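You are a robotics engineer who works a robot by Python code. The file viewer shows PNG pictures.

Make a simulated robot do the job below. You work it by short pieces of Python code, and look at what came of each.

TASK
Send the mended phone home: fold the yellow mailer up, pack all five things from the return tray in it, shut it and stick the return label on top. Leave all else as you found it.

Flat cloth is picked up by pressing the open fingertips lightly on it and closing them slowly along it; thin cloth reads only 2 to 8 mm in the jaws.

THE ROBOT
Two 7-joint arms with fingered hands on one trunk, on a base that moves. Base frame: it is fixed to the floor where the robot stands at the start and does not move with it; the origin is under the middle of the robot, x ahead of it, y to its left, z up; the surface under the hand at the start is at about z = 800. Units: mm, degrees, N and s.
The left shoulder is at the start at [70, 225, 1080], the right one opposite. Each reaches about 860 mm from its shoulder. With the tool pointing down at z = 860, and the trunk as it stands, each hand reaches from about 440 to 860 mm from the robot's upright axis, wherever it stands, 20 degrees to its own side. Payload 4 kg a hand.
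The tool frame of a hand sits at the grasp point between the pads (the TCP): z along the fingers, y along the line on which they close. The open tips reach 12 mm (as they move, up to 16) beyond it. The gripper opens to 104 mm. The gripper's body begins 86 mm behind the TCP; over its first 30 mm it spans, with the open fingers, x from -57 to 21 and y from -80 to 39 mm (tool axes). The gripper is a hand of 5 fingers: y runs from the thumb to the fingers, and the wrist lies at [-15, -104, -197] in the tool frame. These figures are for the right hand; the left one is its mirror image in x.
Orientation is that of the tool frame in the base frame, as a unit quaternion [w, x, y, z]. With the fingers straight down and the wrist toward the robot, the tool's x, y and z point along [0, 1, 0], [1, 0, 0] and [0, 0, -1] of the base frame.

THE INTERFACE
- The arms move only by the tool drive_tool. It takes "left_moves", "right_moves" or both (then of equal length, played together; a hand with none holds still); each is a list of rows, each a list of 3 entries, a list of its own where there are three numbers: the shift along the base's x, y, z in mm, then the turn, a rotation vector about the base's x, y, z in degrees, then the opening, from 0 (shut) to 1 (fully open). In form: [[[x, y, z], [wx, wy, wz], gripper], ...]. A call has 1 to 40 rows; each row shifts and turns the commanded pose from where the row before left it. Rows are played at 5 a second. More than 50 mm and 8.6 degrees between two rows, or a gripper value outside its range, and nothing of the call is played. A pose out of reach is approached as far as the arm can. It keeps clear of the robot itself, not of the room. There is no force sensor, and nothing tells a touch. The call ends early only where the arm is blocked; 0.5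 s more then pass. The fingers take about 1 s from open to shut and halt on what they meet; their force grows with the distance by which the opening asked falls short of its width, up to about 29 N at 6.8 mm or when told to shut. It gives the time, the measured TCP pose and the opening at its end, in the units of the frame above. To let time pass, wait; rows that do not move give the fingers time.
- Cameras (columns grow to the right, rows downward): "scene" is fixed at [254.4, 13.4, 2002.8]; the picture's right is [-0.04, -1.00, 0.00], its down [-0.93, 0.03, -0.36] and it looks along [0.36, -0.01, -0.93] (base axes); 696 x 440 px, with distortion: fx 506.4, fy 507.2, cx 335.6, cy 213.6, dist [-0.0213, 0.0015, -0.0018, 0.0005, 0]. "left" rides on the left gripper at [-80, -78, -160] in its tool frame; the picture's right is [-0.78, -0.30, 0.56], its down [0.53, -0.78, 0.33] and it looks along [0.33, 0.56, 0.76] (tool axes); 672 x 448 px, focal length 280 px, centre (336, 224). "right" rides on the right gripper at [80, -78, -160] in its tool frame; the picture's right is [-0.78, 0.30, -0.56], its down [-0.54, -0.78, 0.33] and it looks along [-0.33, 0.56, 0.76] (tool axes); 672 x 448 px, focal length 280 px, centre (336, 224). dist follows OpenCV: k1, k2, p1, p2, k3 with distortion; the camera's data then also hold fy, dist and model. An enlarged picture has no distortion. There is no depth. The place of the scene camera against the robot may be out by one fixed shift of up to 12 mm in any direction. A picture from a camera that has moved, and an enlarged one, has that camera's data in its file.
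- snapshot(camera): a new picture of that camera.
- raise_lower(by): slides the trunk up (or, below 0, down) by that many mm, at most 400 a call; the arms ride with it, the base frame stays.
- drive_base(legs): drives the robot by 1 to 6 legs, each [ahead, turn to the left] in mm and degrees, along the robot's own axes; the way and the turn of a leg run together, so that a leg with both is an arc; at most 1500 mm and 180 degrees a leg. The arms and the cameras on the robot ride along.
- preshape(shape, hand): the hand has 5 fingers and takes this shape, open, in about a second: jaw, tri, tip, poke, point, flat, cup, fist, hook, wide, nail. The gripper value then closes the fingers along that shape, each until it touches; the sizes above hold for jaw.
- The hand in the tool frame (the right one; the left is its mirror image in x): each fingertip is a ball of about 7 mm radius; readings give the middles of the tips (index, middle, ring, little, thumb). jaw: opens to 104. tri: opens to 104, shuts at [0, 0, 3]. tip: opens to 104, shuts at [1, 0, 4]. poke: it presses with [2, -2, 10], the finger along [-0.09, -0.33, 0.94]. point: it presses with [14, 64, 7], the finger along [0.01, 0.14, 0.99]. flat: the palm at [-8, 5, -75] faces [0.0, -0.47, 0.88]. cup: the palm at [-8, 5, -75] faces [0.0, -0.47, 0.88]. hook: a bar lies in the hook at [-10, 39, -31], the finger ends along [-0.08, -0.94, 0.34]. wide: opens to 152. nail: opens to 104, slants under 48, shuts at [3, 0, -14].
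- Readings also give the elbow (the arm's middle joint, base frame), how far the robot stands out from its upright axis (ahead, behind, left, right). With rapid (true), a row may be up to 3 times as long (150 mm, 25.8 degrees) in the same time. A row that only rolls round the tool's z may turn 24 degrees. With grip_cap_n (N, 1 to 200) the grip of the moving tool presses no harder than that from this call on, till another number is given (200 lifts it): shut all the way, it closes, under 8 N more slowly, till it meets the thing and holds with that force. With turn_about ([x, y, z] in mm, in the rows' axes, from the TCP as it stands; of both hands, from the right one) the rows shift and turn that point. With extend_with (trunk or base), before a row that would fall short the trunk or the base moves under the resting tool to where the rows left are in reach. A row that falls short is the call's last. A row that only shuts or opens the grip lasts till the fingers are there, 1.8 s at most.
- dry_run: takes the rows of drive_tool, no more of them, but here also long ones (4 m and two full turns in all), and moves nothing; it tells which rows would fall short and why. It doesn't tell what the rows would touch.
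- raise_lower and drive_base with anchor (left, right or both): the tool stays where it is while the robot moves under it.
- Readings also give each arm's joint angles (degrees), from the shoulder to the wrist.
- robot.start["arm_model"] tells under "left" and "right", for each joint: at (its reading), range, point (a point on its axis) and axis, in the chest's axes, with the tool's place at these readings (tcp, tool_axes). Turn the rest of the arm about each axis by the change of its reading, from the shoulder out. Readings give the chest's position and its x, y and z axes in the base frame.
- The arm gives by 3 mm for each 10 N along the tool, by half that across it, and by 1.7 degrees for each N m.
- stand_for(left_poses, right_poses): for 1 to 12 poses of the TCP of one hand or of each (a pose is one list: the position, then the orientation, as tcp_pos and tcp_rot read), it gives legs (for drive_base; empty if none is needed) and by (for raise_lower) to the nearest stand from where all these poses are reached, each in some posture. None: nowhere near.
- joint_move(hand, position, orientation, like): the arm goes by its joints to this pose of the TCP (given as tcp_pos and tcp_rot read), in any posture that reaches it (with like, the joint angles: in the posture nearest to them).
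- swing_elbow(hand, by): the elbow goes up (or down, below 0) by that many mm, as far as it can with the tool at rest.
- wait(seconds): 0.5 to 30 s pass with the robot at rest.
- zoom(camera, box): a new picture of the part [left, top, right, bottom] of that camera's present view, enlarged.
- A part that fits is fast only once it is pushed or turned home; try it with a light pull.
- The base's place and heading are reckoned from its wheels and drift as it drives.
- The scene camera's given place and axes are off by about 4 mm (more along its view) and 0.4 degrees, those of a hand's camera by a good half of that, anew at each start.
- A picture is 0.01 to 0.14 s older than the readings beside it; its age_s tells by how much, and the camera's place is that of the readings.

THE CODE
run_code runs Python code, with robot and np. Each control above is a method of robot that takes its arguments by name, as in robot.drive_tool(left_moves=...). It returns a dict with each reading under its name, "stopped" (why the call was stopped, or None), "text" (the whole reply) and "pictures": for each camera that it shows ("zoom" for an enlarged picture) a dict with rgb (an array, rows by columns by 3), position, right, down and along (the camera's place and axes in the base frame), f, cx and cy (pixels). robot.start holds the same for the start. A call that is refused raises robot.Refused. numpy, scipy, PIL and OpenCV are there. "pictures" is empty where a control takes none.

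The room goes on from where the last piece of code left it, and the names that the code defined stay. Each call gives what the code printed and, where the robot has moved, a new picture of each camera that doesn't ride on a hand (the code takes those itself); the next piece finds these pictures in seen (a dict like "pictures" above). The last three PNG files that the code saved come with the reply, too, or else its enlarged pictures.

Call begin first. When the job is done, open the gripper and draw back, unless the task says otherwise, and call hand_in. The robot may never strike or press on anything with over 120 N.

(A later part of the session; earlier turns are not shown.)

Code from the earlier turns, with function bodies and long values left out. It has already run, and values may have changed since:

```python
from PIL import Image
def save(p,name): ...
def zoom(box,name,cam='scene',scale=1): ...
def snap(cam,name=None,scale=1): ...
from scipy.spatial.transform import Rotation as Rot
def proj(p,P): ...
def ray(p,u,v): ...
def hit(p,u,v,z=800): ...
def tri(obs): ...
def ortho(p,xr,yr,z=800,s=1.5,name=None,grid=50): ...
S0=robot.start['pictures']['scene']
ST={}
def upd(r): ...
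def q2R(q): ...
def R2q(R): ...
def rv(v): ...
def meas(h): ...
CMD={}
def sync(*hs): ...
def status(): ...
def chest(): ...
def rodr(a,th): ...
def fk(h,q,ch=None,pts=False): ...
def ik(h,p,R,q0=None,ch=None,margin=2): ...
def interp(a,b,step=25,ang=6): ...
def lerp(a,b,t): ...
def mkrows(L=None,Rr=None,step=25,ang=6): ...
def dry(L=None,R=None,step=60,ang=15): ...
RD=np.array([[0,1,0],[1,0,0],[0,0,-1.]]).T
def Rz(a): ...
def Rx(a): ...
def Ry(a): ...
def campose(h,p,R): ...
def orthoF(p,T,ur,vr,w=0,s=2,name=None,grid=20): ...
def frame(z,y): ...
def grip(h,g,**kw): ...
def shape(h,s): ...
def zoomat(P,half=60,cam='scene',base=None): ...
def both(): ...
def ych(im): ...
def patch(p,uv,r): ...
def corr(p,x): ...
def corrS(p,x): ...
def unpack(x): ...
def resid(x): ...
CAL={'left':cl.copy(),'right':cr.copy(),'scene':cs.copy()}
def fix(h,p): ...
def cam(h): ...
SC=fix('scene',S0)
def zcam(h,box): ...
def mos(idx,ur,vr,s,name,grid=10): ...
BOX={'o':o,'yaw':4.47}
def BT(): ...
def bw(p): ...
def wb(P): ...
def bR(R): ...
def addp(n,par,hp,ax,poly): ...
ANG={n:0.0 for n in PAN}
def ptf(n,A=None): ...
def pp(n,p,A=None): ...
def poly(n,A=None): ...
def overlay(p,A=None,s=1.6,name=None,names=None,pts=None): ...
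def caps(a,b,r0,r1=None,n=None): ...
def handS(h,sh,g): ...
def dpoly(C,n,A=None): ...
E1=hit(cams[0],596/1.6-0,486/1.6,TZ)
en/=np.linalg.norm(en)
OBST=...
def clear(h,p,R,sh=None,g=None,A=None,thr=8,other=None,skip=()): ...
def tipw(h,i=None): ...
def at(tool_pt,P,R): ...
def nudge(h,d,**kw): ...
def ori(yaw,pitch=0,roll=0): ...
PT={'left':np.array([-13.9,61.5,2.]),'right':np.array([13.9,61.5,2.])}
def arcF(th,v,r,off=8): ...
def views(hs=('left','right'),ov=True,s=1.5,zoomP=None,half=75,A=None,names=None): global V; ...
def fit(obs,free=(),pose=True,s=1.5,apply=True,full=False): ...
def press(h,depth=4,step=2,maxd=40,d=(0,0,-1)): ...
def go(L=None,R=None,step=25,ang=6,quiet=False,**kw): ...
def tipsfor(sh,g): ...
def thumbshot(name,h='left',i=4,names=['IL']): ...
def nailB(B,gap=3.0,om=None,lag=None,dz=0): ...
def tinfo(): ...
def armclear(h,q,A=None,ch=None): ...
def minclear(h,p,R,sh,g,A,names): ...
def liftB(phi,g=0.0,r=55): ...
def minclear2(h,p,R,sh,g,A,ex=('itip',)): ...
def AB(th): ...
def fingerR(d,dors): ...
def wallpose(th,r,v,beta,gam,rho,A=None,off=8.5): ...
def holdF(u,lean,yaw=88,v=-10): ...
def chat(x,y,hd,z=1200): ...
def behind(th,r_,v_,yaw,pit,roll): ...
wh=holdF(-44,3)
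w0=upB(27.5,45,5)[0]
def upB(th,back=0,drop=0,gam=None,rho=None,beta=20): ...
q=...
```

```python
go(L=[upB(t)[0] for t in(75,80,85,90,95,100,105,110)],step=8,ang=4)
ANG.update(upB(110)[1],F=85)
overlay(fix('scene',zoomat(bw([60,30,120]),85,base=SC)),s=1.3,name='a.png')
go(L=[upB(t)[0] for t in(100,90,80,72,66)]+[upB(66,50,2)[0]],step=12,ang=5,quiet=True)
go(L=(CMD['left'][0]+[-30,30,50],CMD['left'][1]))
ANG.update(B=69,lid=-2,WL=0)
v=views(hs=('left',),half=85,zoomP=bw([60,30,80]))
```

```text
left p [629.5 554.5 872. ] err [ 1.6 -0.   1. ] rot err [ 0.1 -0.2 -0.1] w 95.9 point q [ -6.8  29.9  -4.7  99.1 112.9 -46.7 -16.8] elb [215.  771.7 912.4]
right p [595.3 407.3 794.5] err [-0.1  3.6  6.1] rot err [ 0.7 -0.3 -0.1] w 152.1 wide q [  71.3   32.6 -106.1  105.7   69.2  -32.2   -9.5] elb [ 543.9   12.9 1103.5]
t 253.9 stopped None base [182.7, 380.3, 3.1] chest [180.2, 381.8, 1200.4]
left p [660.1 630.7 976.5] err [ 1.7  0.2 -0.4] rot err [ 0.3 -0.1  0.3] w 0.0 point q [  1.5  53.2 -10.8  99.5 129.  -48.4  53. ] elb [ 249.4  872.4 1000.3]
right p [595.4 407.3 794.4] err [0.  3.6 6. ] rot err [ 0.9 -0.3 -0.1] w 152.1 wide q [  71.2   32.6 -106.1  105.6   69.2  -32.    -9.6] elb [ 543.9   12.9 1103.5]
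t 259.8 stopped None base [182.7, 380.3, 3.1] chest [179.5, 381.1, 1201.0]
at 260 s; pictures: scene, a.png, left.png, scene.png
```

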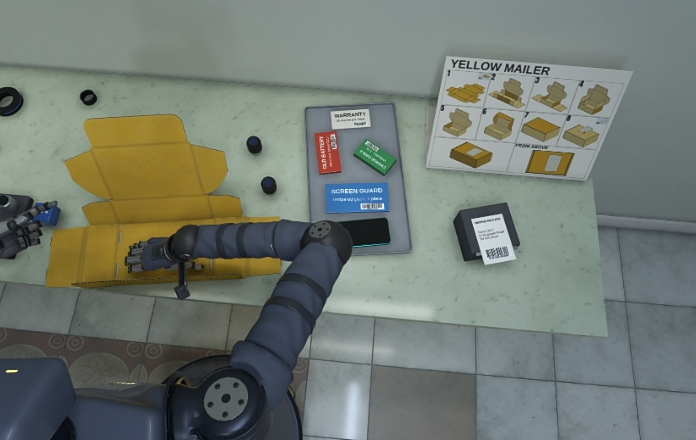

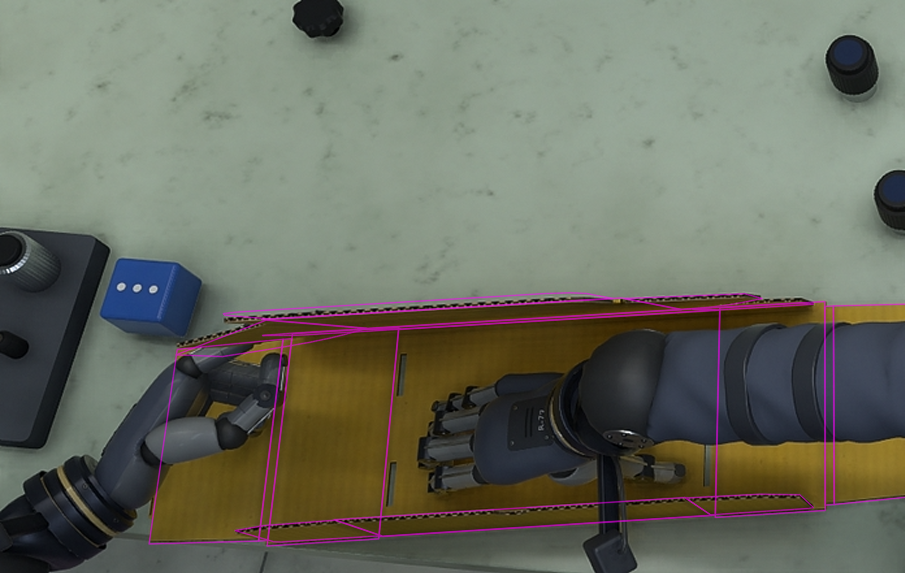

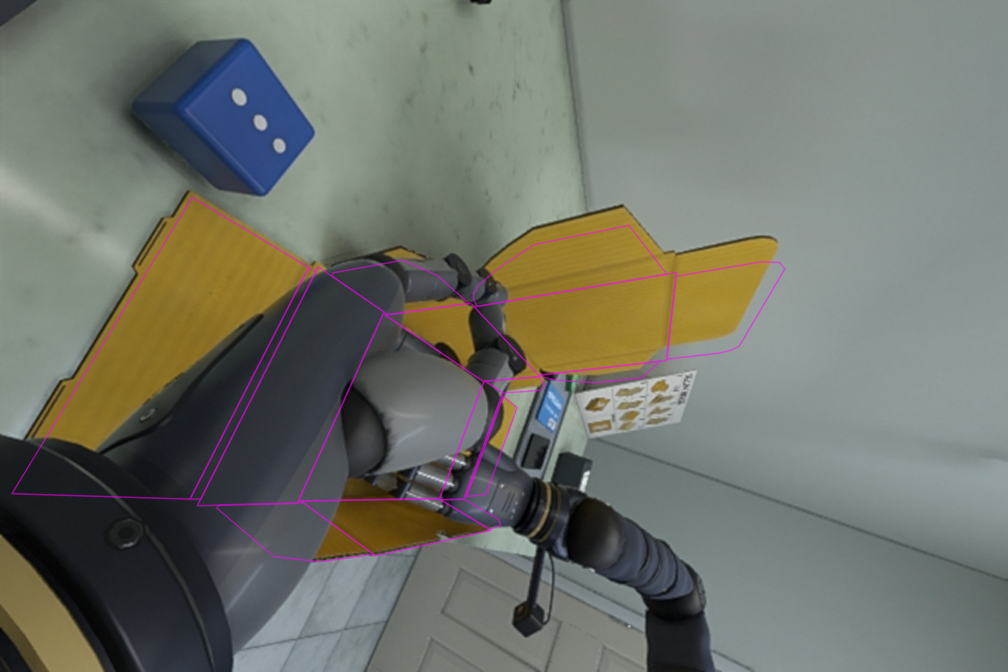

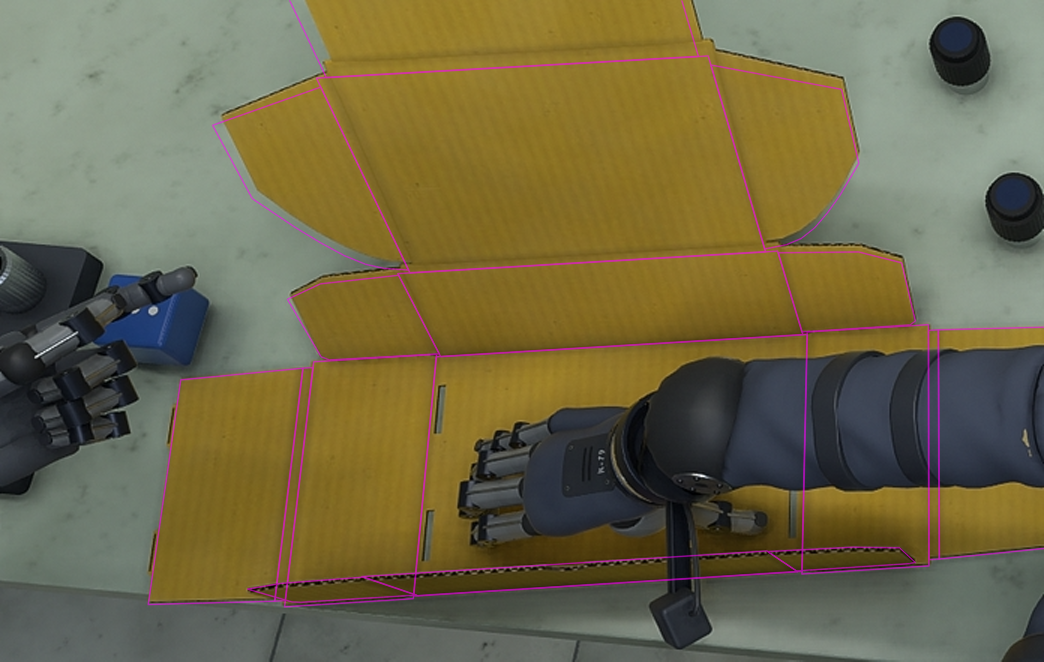

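```python
fit([('scene','base',(58.5,114),(443,386)),('scene','base',(-26,114),(430,511)),('scene','IL',(-74,284),(150,602)),('scene','SR',(81,-199.5),(928,325)),('scene','WL',(283,180),(222,116)),('scene','WR',(283,-180),(843,77)),('scene','BR',(141,-192),(902,257)),('scene','BL',(141,192),(292,296)),('scene','FL',(-141,192),(247,591)),('left','WL',(283,180),(623,206))],['B','lid','F','WL'])
pr=cam('right'); Image.fromarray(pr['rgb']).save('a.png')
print('bin',hit(pr,325/1.5,55/1.5,0))
nudge('right',[0,0,130],quiet=True)
go(L=[(bw([0,260,200]),ori(0,0,-40)),(bw([20,250,230]),ori(-20,0,0))],R=[(bw([-20,-120,200]),ori(60)),(bw([0,-220,230]),ori(30))])
```

```text
box [635.2 414.5 802.8] 1.35 shift [-0.2 -0.3 -0. ] {'B': np.float64(65.2), 'lid': np.float64(-1.0), 'F': np.float64(83.7), 'WL': np.float64(-1.1)} res [0.2, 1.2, 1.5, 0.5, 3.0, 0.3, 0.7, 1.8, 0.3, 1.5]
bin [ 149.6 1495.     0. ]
left p [ 651.1  664.  1034.4] err [ 1.7 -0.9  1.6] rot err [0.  0.2 0.4] w 0.0 point q [ 44.2  61.6 -29.6 124.5  66.  -82.9  25.8] elb [ 352.6  903.9 1096.5]
right p [ 639.7  196.6 1031.8] err [-0.7  2.  -1. ] rot err [ 0.2  0.  -0.3] w 151.8 wide q [ 94.8  71.8 -90.3 132.   72.7 -61.3  37.3] elb [ 401.1 -140.1 1214.7]
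t 267.0 stopped None base [182.7, 380.2, 3.2] chest [182.4, 382.4, 1206.7]
at 267 s; pictures: scene, a.png
```

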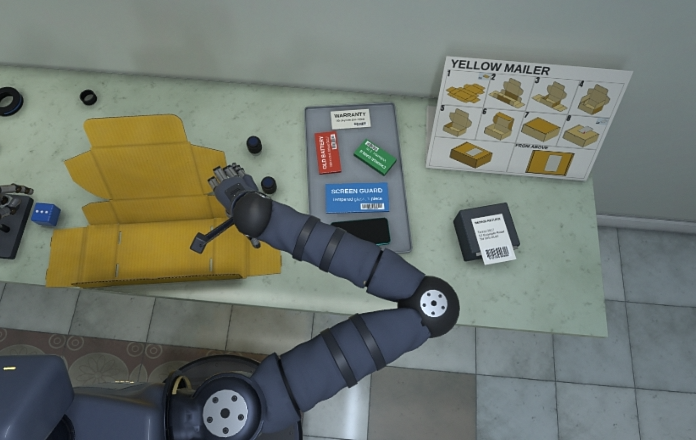

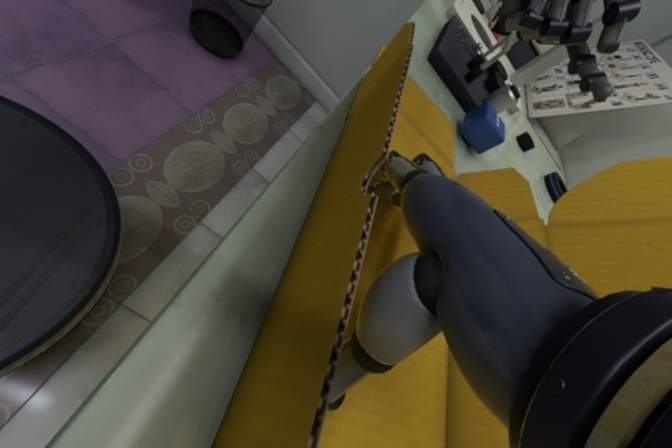

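```python
def drive_to(x,y,hd,back=False):
    x0,y0,h0=ST['robot x, y, heading']; d=np.hypot(x-x0,y-y0); a=np.degrees(np.arctan2(y-y0,x-x0))
    if back: a+=180; d=-d
    wrap=lambda t:(t+180)%360-180
    legs=[[0,wrap(a-h0)],[d,0],[0,wrap(hd-a)]]; print(np.round(legs))
    r=upd(robot.drive_base(legs=[[float(a),float(b)] for a,b in legs])); sync(); print(r['stopped'],ST['robot x, y, heading'])
upd(robot.raise_lower(by=130)); sync()
drive_to(270,600,-25)
status()
v=views(half=85,zoomP=bw([60,30,80]))
```

```text
[[  0.  65.]
 [237.   0.]
 [  0. -93.]]
None [268.6, 609.7, -26.0]
left p [ 814.9  627.7 1164.8] err [0. 0. 0.] rot err [0. 0. 0.] w 0.0 point q [ 44.3  61.9 -29.5 124.4  66.4 -82.7  25.4] elb [ 669.6  983.  1231.6]
right p [ 578.2  221.4 1160.5] err [0. 0. 0.] rot err [0. 0. 0.] w 151.8 wide q [ 94.7  71.9 -90.  131.9  72.9 -61.3  36.9] elb [ 204.8   45.7 1343.9]
t 277.6 stopped None base [268.6, 609.7, -26.0] chest [268.0, 608.2, 1334.2]
at 278 s; pictures: scene, left.png, right.png, scene.png
```

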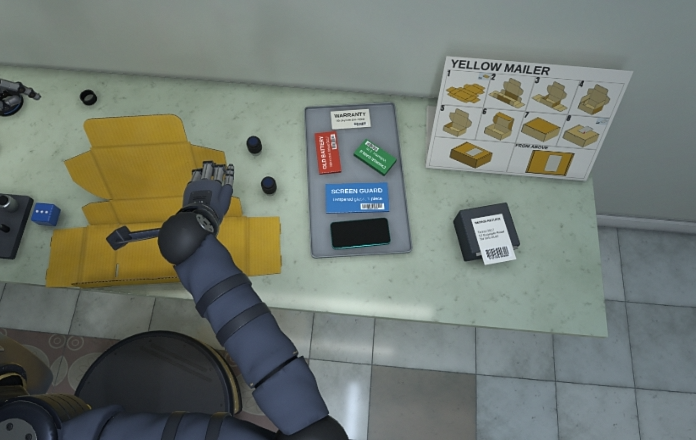

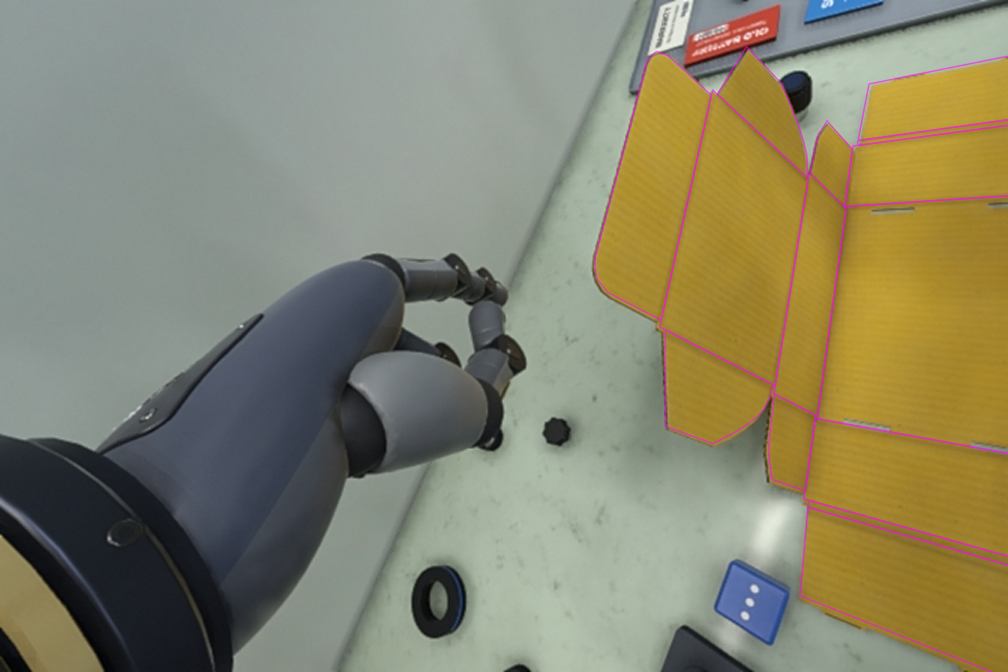

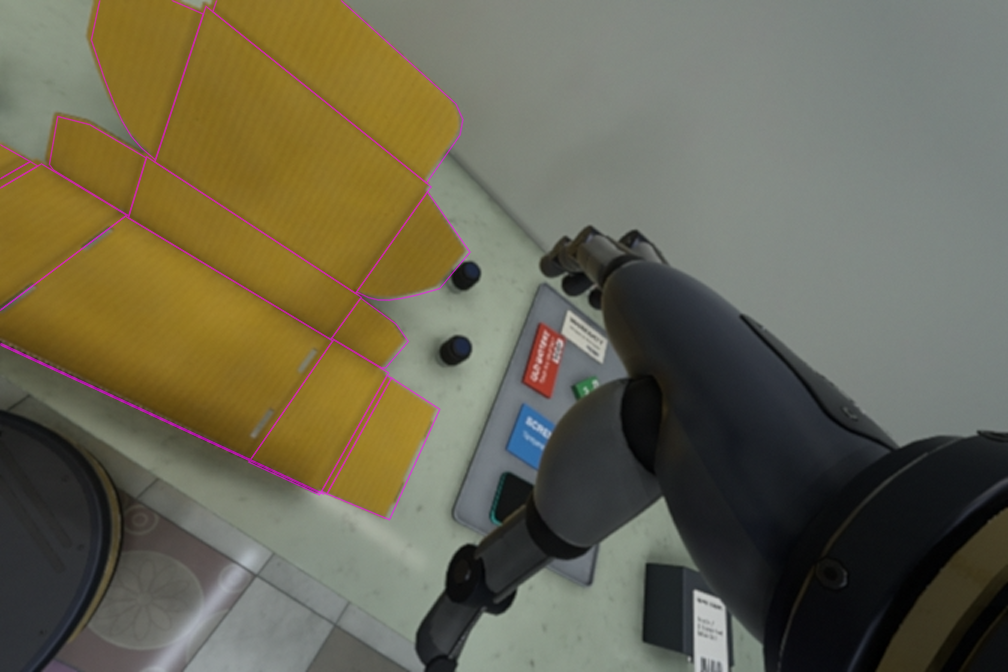

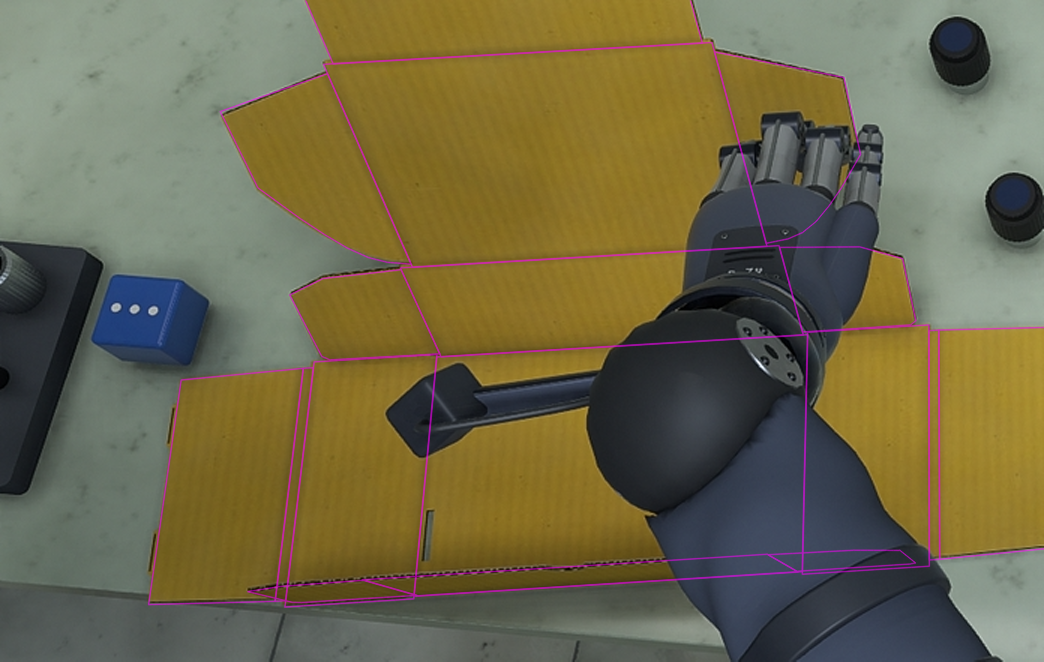

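```python
def redrift(obs,free=(),s=1.5):
    global SC,E1,en
    o0=BOX['o'].copy(); y0=BOX['yaw']; fit(obs,free,s=s); Rd=Rz(BOX['yaw']-y0)
    T=lambda P: Rd@(np.array(P,float)-o0)+BOX['o']
    x=CAL['scene']; pos=T(S0['position']+x[:3]); CAL['scene']=np.r_[pos-S0['position'],np.degrees(Rot.from_matrix(Rd@rv(x[3:6])).as_rotvec())]
    SC=fix('scene',S0); E1=T(E1); en=Rd@en
    for n,(c,r,z) in OBST.items(): OBST[n]=(T([c[0],c[1],800])[:2].tolist(),r,z)
go(L=[(bw([130,270,330]),ori(-70)),(bw([110,290,290]),ori(-80))],R=[(bw([-60,-130,330]),ori(30)),(bw([-50,-60,270]),ori(50))],quiet=True)
upd(robot.raise_lower(by=-130)); sync(); status()
v=views(zoomP=False)
```

```text
left p [738.9 707.5 963.4] err [0. 0. 0.] rot err [0. 0. 0.] w 0.0 point q [ 16.2  97.  -28.3 129.8 101.2 -41.3 -22.5] elb [ 580.8 1069.8 1235.3]
right p [582.2 354.4 944.3] err [0. 0. 0.] rot err [0. 0. 0.] w 151.8 wide q [ 84.9  54.7 -96.  126.6  85.7 -47.1  -6.7] elb [ 303.2   54.  1179.2]
t 282.1 stopped None base [268.6, 609.7, -25.9] chest [268.4, 609.2, 1199.8]
at 282 s; pictures: scene, left.png, right.png
```

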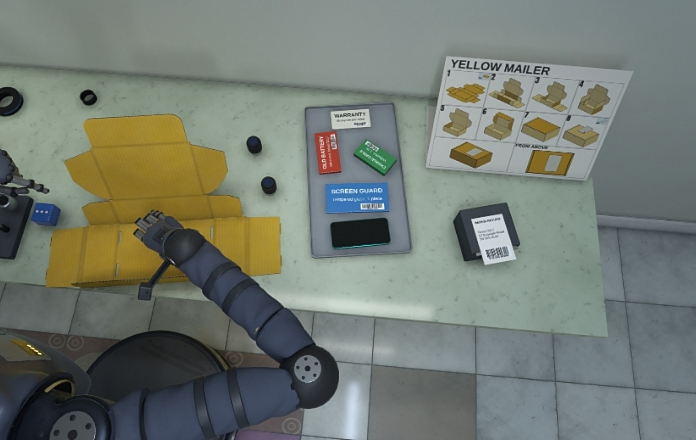

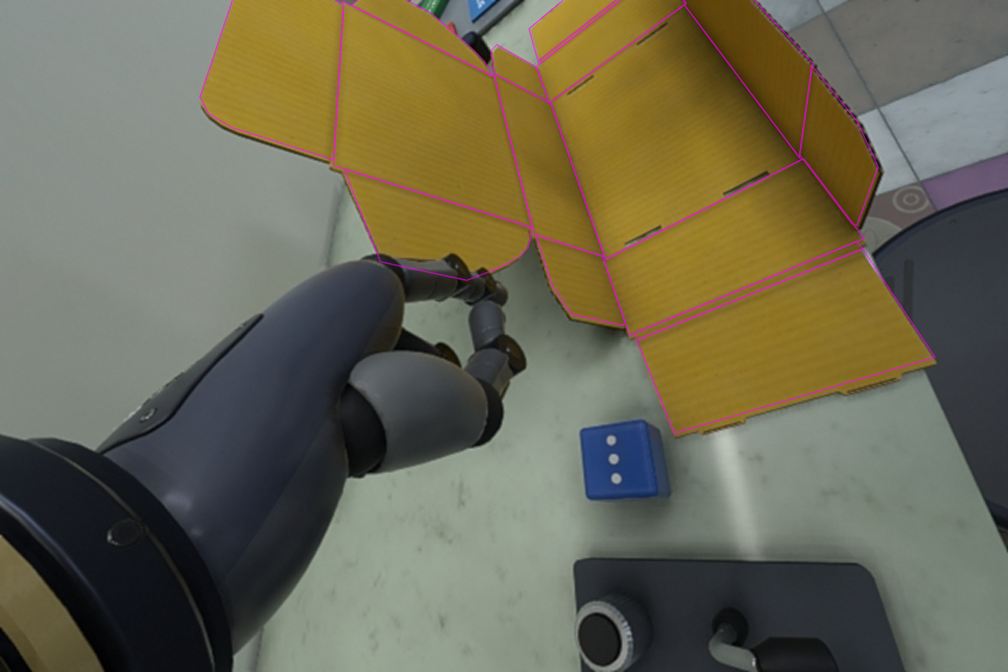

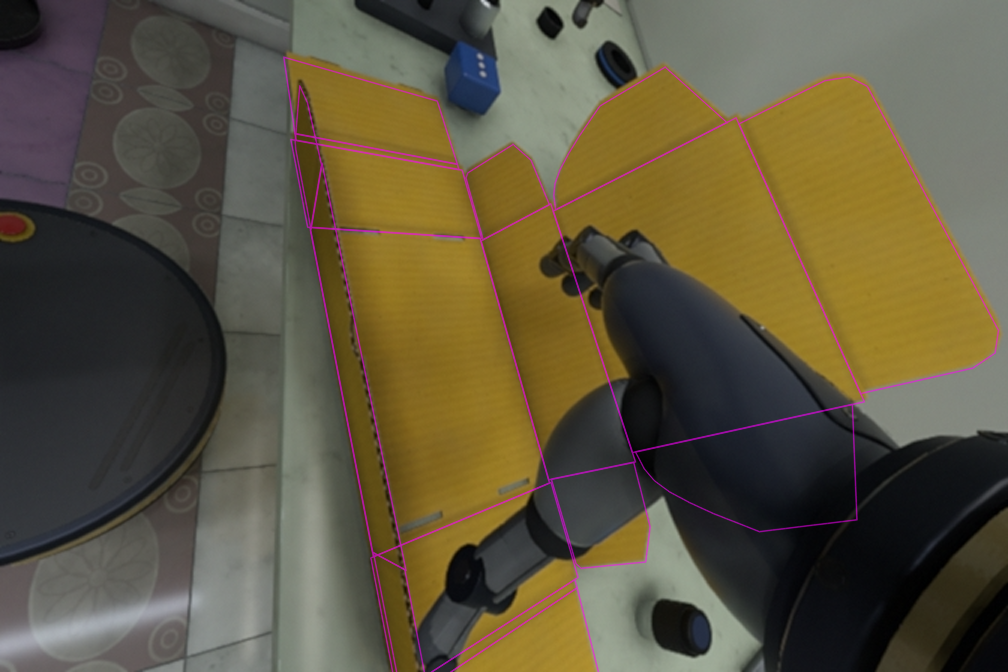

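```python
redrift([('left','IL',(74,284),(674,437)),('left','IL',(-74,284),(935,364)),('left','base',(58.5,114),(625,243)),('left','base',(-58.5,114),(767,173)),('left','base',(58.5,-114),(568,95)),('right','base',(58.5,-114),(528,481)),('right','base',(26,-114),(499,491)),('right','base',(58.5,114),(464,238)),('right','IL',(-74,284),(287,52))])
wh=holdF(-45,3)
go(R=[(wh[0]+[0,0,110],wh[1]),(wh[0]+[0,0,6],wh[1])],quiet=True); press('right',5.5); print(wb(tipw('right')))
def AB(th): return dict(ANG,B=th,lid=np.interp(th,[65,90,108,137],[-1,0,0,-42]))
def behind(th,r_,v_,yaw,pit,roll,off=8.5):
    return at(PT['left'],pp('B',[79.3+r_,v_,-off],AB(th)),bR(Rz(yaw)@Ry(-pit)@Rx(roll)@RD))
PP=[(65,68,210,-110,8,-42,30),(65,68,150,-112,8,-42,22),(65,68,112,-115,8,-42,14),(70,68,110,-118,8,-38),(80,68,108,-120,5,-30),(90,68,106,-122,2,-22),(105,67,104,-126,0,-14),(120,66,102,-130,0,-10),(132,65,100,-130,0,-8),(141,65,100,-130,0,-6)]
q=ST['left_joint angles']; W=[]
for P in PP:
    w=behind(*P); W.append(w); q,e=ik('left',*w,q0=q)
    print(P[0],q.round(),round(e),clear('left',*w,A=AB(P[0]),thr=10,other=meas('right')),armclear('left',q,AB(P[0])))
pre=(W[0][0]+[0,30,80],W[0][1]); print(clear('left',*pre,thr=20),[clear('left',*lerp(CMD['left'],pre,t),thr=20) for t in(.3,.6)])
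r=dry(L=[pre]+W)
```

```text
box [635.2 417.7 802.8] 0.96 shift [-0.   3.2 -0.4] {} res [1.0, 0.3, 2.0, 0.3, 0.5, 1.3, 1.2, 2.0, 2.3]
pressed 7 err 6.1 tips z [810.7 811.1 814.  836.  808.7]
[[-42.8  74.    7.9]
 [-25.9  75.8   8.3]
 [ -8.8  74.4  11.2]
 [  7.7  67.6  33.2]
 [-43.3 -92.5   5.9]]
65 [  46.   40.  -46.   50.  109. -109.  -66.] 0 [] (np.float64(159.30305314646537), array([ 695.8,  873.9, 1026.6]))
65 [  49.   33.  -47.   48.  108. -108.  -63.] 0 [] (np.float64(106.88690988230567), array([ 704.8,  832. , 1023.6]))
65 [  53.   27.  -49.   44.  106. -108.  -63.] 0 ['B:idist 8', 'B:itip 6', 'lid:idist 9', 'lid:itip 10', 'BL:idist 9', 'BL:itip 7'] (np.float64(70.09367701270713), array([ 711. ,  794.9, 1026.8]))
70 [  51.   29.  -49.   52.  106. -106.  -62.] 0 ['B:idist 3', 'B:itip 1', 'lid:idist 4', 'lid:itip 6', 'BL:idist 5', 'BL:itip 3', 'WL:idist 5', 'WL:itip 8'] (np.float64(75.14357257188004), array([ 708.5,  807.9, 1024.2]))
80 [  49.   34.  -48.   67.  103. -101.  -59.] 0 ['B:idist 3', 'B:itip 1', 'lid:idist 4', 'lid:itip 6', 'BL:idist 7', 'BL:itip 5', 'WL:idist 6', 'WL:itip 8'] (np.float64(92.53368663653478), array([ 703.4,  837. , 1022.9]))
90 [ 47.  37. -47.  79.  99. -96. -56.] 0 ['B:idist 3', 'B:itip 0', 'lid:idist 5', 'lid:itip 6', 'BL:idist 8', 'BL:itip 6', 'WL:idist 6', 'WL:itip 8'] (np.float64(108.83074615599037), array([ 698.6,  859. , 1023.6]))
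105 [ 45.  40. -47.  89.  95. -92. -57.] 0 ['B:idist 4', 'B:itip 0', 'lid:idist 6', 'lid:itip 6', 'BL:idist 10', 'BL:itip 8', 'WL:idist 8', 'WL:itip 10'] (np.float64(135.1665878328691), array([ 693.1,  874.1, 1022.6]))
120 [ 44.  40. -48.  93.  94. -90. -59.] 0 ['B:idist 5', 'B:itip 0', 'lid:idist 8', 'lid:itip 7', 'BL:itip 10'] (np.float64(133.80450944453486), array([ 688.7,  878.3, 1018.4]))
132 [ 42.  41. -48.  97.  92. -87. -59.] 0 ['B:idist 6', 'B:itip 0', 'lid:idist 9', 'lid:itip 8'] (np.float64(126.38497606066542), array([ 682.5,  886.1, 1013.9]))
141 [ 40.  42. -47. 100.  91. -85. -59.] 0 ['B:idist 6', 'B:itip 0', 'lid:idist 10', 'lid:itip 8'] (np.float64(131.38645162470223), array([ 676.7,  894.1, 1010.8]))
[] [[], []]
16 every row is in reach
left fingertips at the last pose, as now bent (base frame): [[667.0, 516.0, 852.0], [734.0, 553.0, 906.0], [749.0, 545.0, 910.0], [758.0, 537.0, 913.0], [687.0, 542.0, 879.0]]
at 288 s; pictures: scene
```

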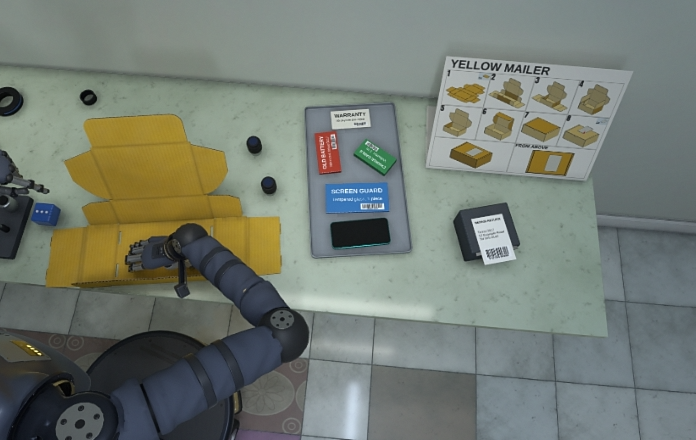

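```python
go(L=[pre,W[0]],quiet=True)
go(L=W[1:8],step=8,ang=4)
ANG.update(AB(118))
v=views(half=85,zoomP=bw([40,30,100]))
```

```text
left p [737.6 559.3 865.2] err [ 0.8 -0.2  1.4] rot err [-0.5  0.   0.2] w 96.0 point q [ 46.7  42.2 -52.5  93.3  96.9 -86.5 -59.6] elb [ 696.4  884.  1035.8]
right p [595.5 410.3 793.5] err [1.3 3.4 5.1] rot err [ 0.8 -0.3 -0.2] w 152.0 wide q [ 67.3  36.6 -99.4 103.4  98.4 -46.1 -61.1] elb [ 380.7  100.5 1090.9]
t 297.2 stopped None base [268.6, 609.7, -25.9] chest [267.1, 610.0, 1199.1]
at 297 s; pictures: scene, left.png, right.png, scene.png
```

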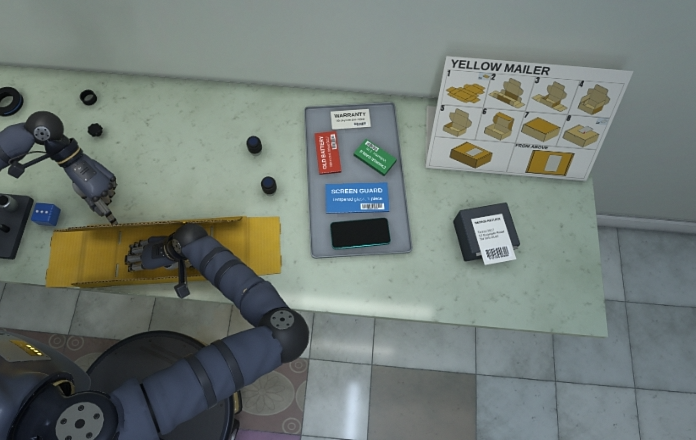

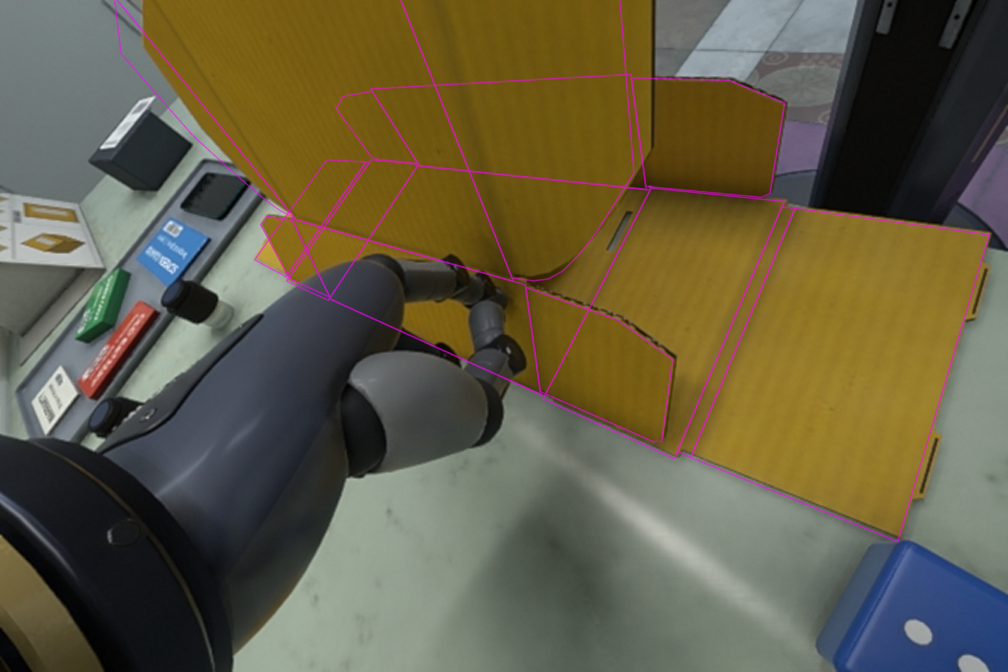

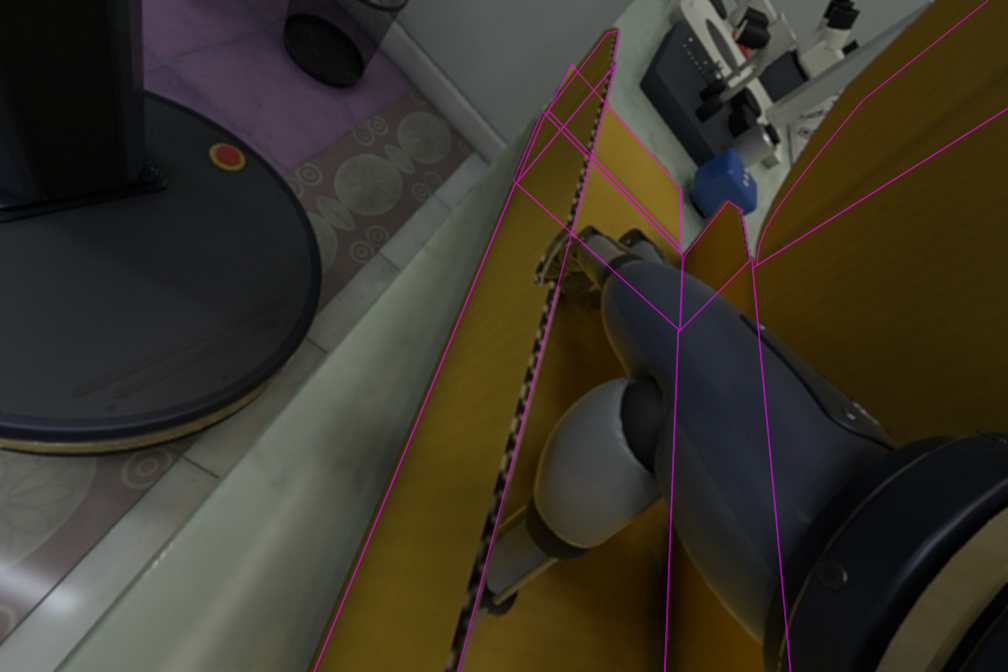

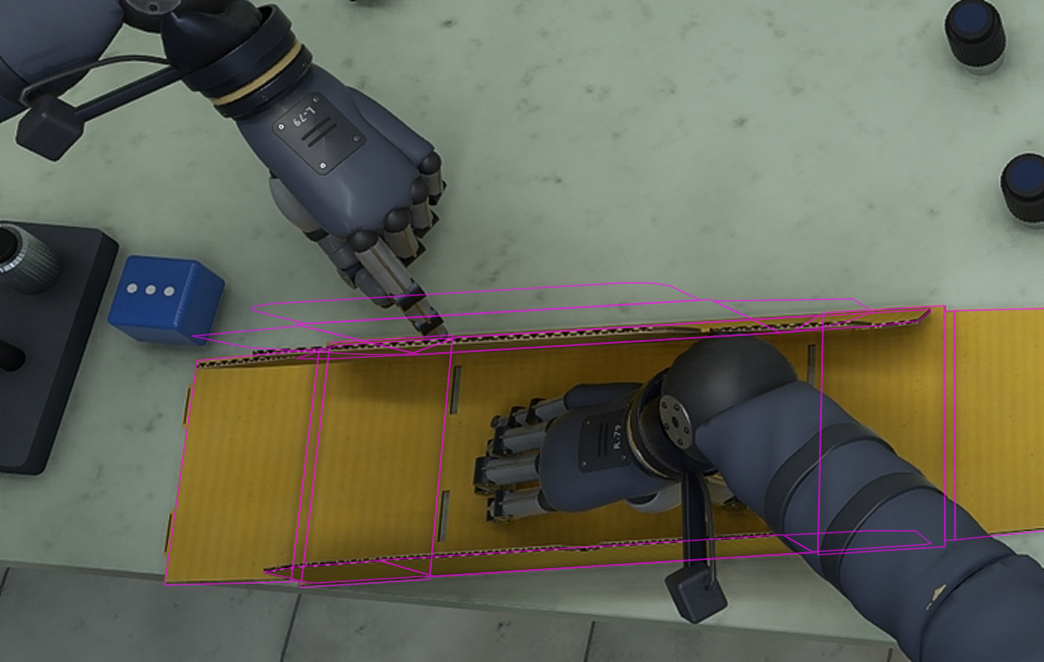

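```python
go(L=W[8:],step=5,ang=3); print(ST['left_fingertips'][0])
ANG.update(AB(138),lid=-35)
overlay(cam('left'),s=1.4,name='a.png')
go(L=[W[8],W[7],W[6],W[5],W[4],behind(78,68,108,-120,5,-30,14)],step=12,quiet=True)
ANG.update(B=90,lid=-12)
v=views(hs=('left',),half=85,zoomP=bw([40,30,100]))
```

```text
left p [719.6 556.  854.9] err [ 2.3 -1.2  4.1] rot err [-0.6  0.4  0.2] w 96.0 point q [ 43.   44.1 -52.1  99.1  94.2 -81.5 -59.3] elb [ 685.6  896.9 1026.2]
right p [595.1 410.6 794. ] err [0.9 3.7 5.6] rot err [ 1.2 -0.1  0.2] w 151.2 wide q [ 67.2  36.8 -99.2 103.3  99.  -46.3 -62. ] elb [ 379.1  101.9 1088.9]
t 298.7 stopped None base [268.6, 609.7, -25.9] chest [267.5, 610.4, 1198.8]
[-14.0, 58.9, 0.7]
at 302 s; pictures: scene, a.png, left.png, scene.png
```

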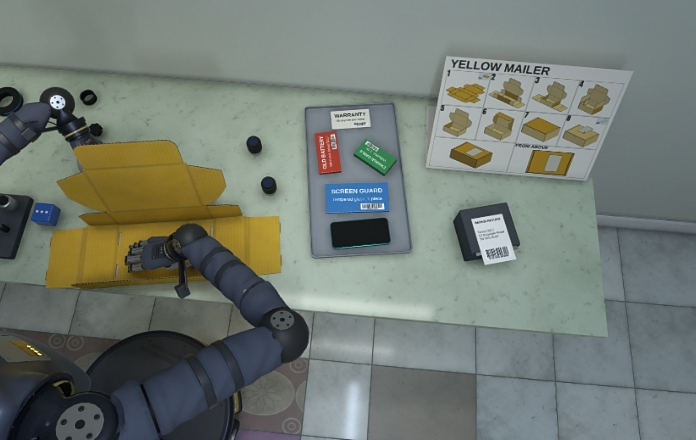

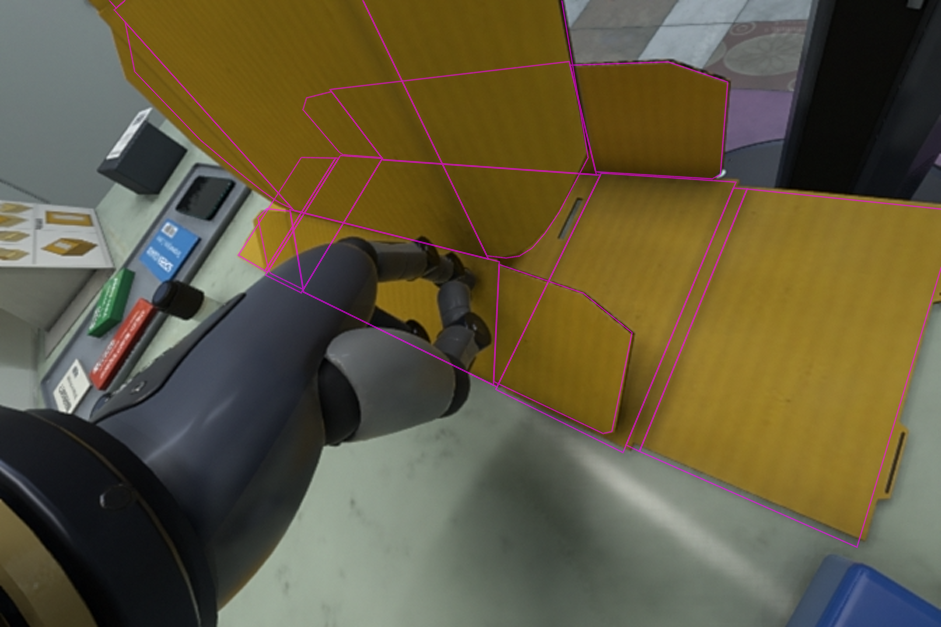

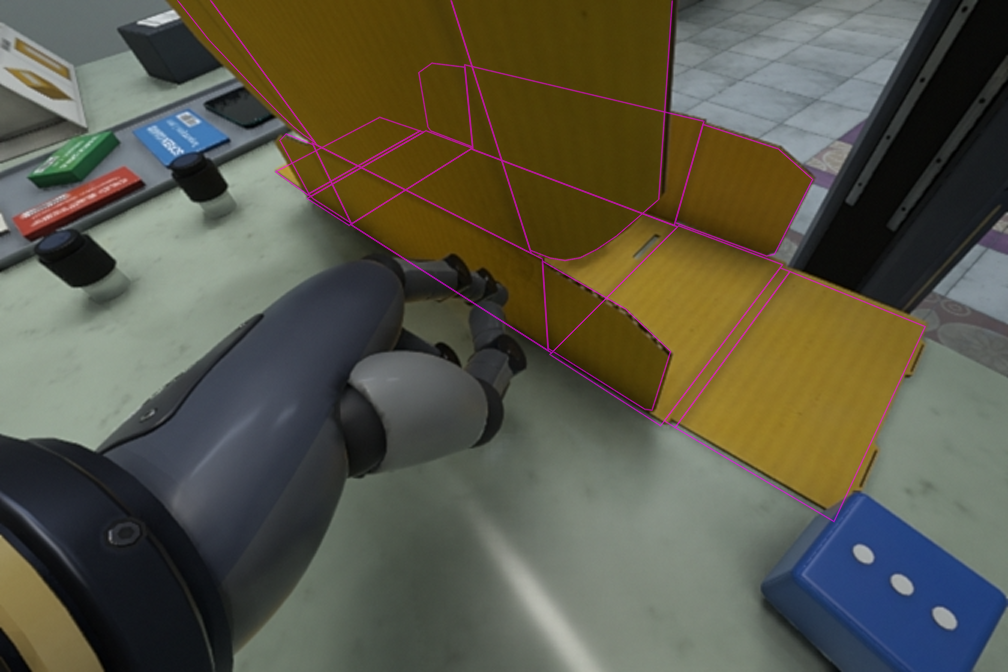

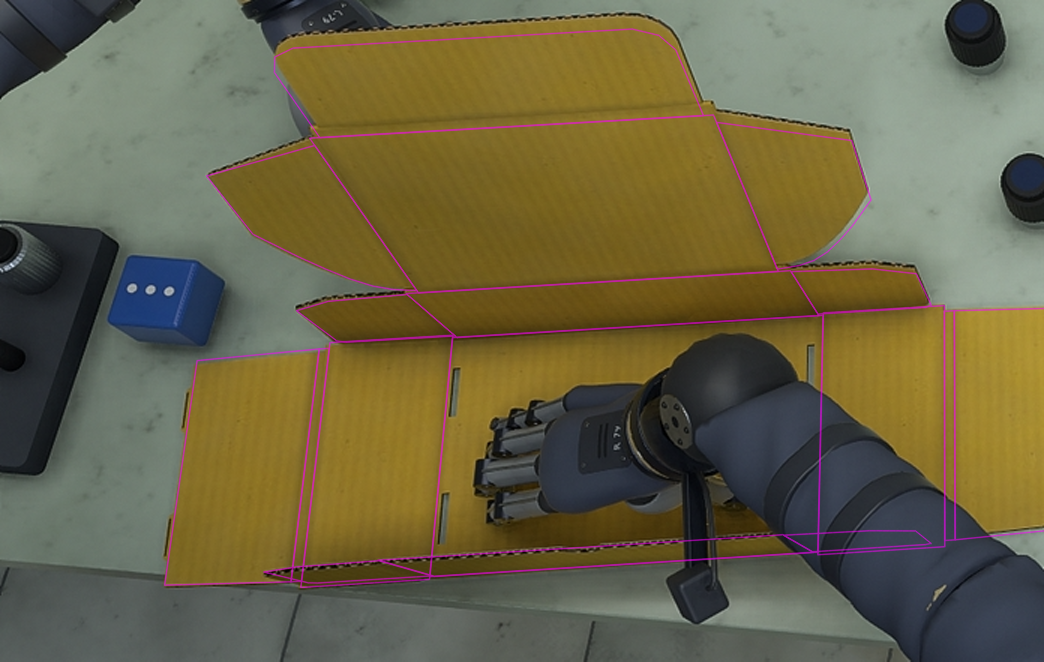

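```python
fit([('scene','base',(58.5,114),(457,369)),('scene','base',(-26,114),(445,494)),('scene','IL',(-74,284),(165,585)),('scene','SR',(81,-199.5),(944,307)),('scene','WL',(283,180),(208,174)),('scene','WR',(283,-180),(850,129)),('scene','BR',(141,-192),(914,266)),('scene','BL',(141,192),(296,306)),('scene','FL',(-141,192),(263,573)),('left','BL',(141,192),(672,353)),('left','FL',(-141,192),(814,178)),('left','IL',(-74,284),(925,322))],['B','lid','F'])
p,R=CMD['left']
go(L=[(p+[15,90,10],R),(p+[-10,150,100],ori(-95,0,-10)),(bw([40,290,180]),ori(-60))],quiet=True)
nudge('right',[0,0,130],quiet=True)
go(R=(bw([-50,-200,200]),ori(30)),L=(bw([40,270,220]),ori(-50)),quiet=True)
upd(robot.raise_lower(by=130)); sync(); status()
drive_to(150,405,1,back=True)
status()
```

```text
box [634.4 418.1 802.8] 1.29 shift [-0.8  0.3  0.3] {'B': np.float64(86.3), 'lid': np.float64(-8.3), 'F': np.float64(84.5)} res [0.6, 1.2, 2.1, 1.7, 2.4, 1.5, 0.8, 0.8, 0.2, 1.5, 0.7, 1.0]
TEXT ['left hand out of reach, approached as far as the arm can: row 16 (row 16: joint 4 at its end (1 is at the shoulder); short by 4.0 mm and 1.0 degrees)']
STOPPED None
left p [687.4 712.3 980. ] err [19.5  3.4 -2.8] rot err [-0.5  1.8 -5.9] w 0.2 point q [ 28.6 107.7 -42.3 143.9  86.2 -33.7   7.8] elb [ 540.7 1078.5 1282.1]
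right p [595.  410.5 793.6] err [0.8 3.6 5.2] rot err [ 0.8 -0.2  0.1] w 152.0 wide q [ 67.5  36.6 -99.4 103.6  98.6 -46.5 -61.3] elb [ 379.9  100.7 1089.4]
t 305.6 stopped None base [268.6, 609.7, -25.9] chest [266.9, 609.2, 1197.8]
Traceback (most recent call last):
  File "code64", line 4, in <module>
    go(L=[(p+[15,90,10],R),(p+[-10,150,100],ori(-95,0,-10)),(bw([40,290,180]),ori(-60))],quiet=True)
    ~~^^^^^^^^^^^^^^^^^^^^^^^^^^^^^^^^^^^^^^^^^^^^^^^^^^^^^^^^^^^^^^^^^^^^^^^^^^^^^^^^^^^^^^^^^^^^^^
  File "code27", line 12, in go
    print('STOPPED',r['stopped']); status(); sync(*rows.keys()); raise RuntimeError('stopped')
                                                                 ^^^^^^^^^^^^^^^^^^^^^^^^^^^^^
RuntimeError: stopped
at 306 s; pictures: scene
```

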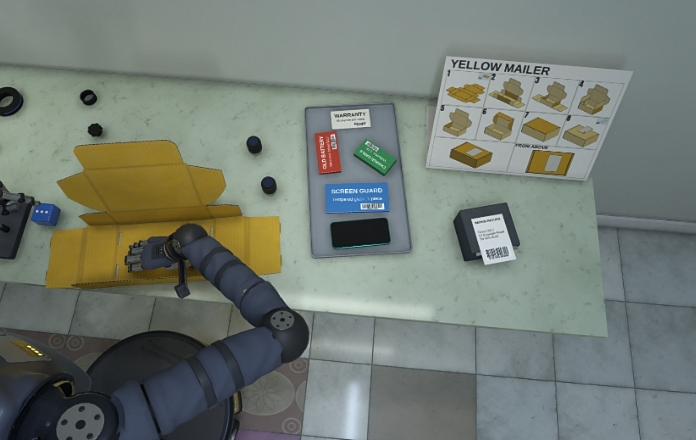

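```python
def AB(th): return dict(ANG,B=th,lid=np.interp(th,[86,112,137],[-8,-8,-35]))
PP=[(80,68,210,-112,5,-25,30),(80,68,150,-118,5,-28,20),(82,68,108,-120,5,-28,12),(90,68,106,-122,2,-22),(105,67,104,-126,0,-14),(120,66,102,-130,0,-10),(132,65,100,-130,0,-8),(140,65,100,-130,0,-6),(145.5,65,100,-130,0,-6)]
W=[behind(*P) for P in PP]; pre=(W[0][0]+[0,30,80],W[0][1])
print([clear('left',*w,thr=10) for w in [lerp(CMD['left'],pre,.5),pre]+W[:3]], clear('right',*meas('right'),A=AB(141),skip=('base','table')))
go(L=[pre,W[0]],quiet=True)
go(L=W[1:],step=8,ang=4)
go(L=W[::-1][1:]+[pre],step=14,quiet=True)
ANG.update(B=89,lid=-10)
v=views(hs=('left',),half=85,zoomP=bw([40,30,100]))
```

```text
[[], [], [], [], ['B:itip 9']] ['B:ldist 5', 'B:lprox 6', 'lid:ldist 2', 'lid:lprox 0', 'lid:palm -6', 'lid:wrist -31', 'T:wrist -28', 'WR:wrist -31']
left p [716.2 556.  849.9] err [ 4.  -1.9  2.7] rot err [-1.1  0.4  0.6] w 96.0 point q [ 40.9  43.6 -50.1  99.7  93.  -81.7 -59.1] elb [ 681.9  901.7 1017.2]
right p [595.9 410.  794.5] err [1.7 3.1 6.1] rot err [ 1.2 -0.2  0.3] w 152.0 wide q [ 67.1  36.7 -99.3 103.2  99.  -46.2 -62.1] elb [ 379.5  103.8 1087.3]
t 314.7 stopped None base [268.6, 609.6, -25.9] chest [268.1, 611.3, 1198.2]
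at 320 s; pictures: scene, left.png, scene.png
```

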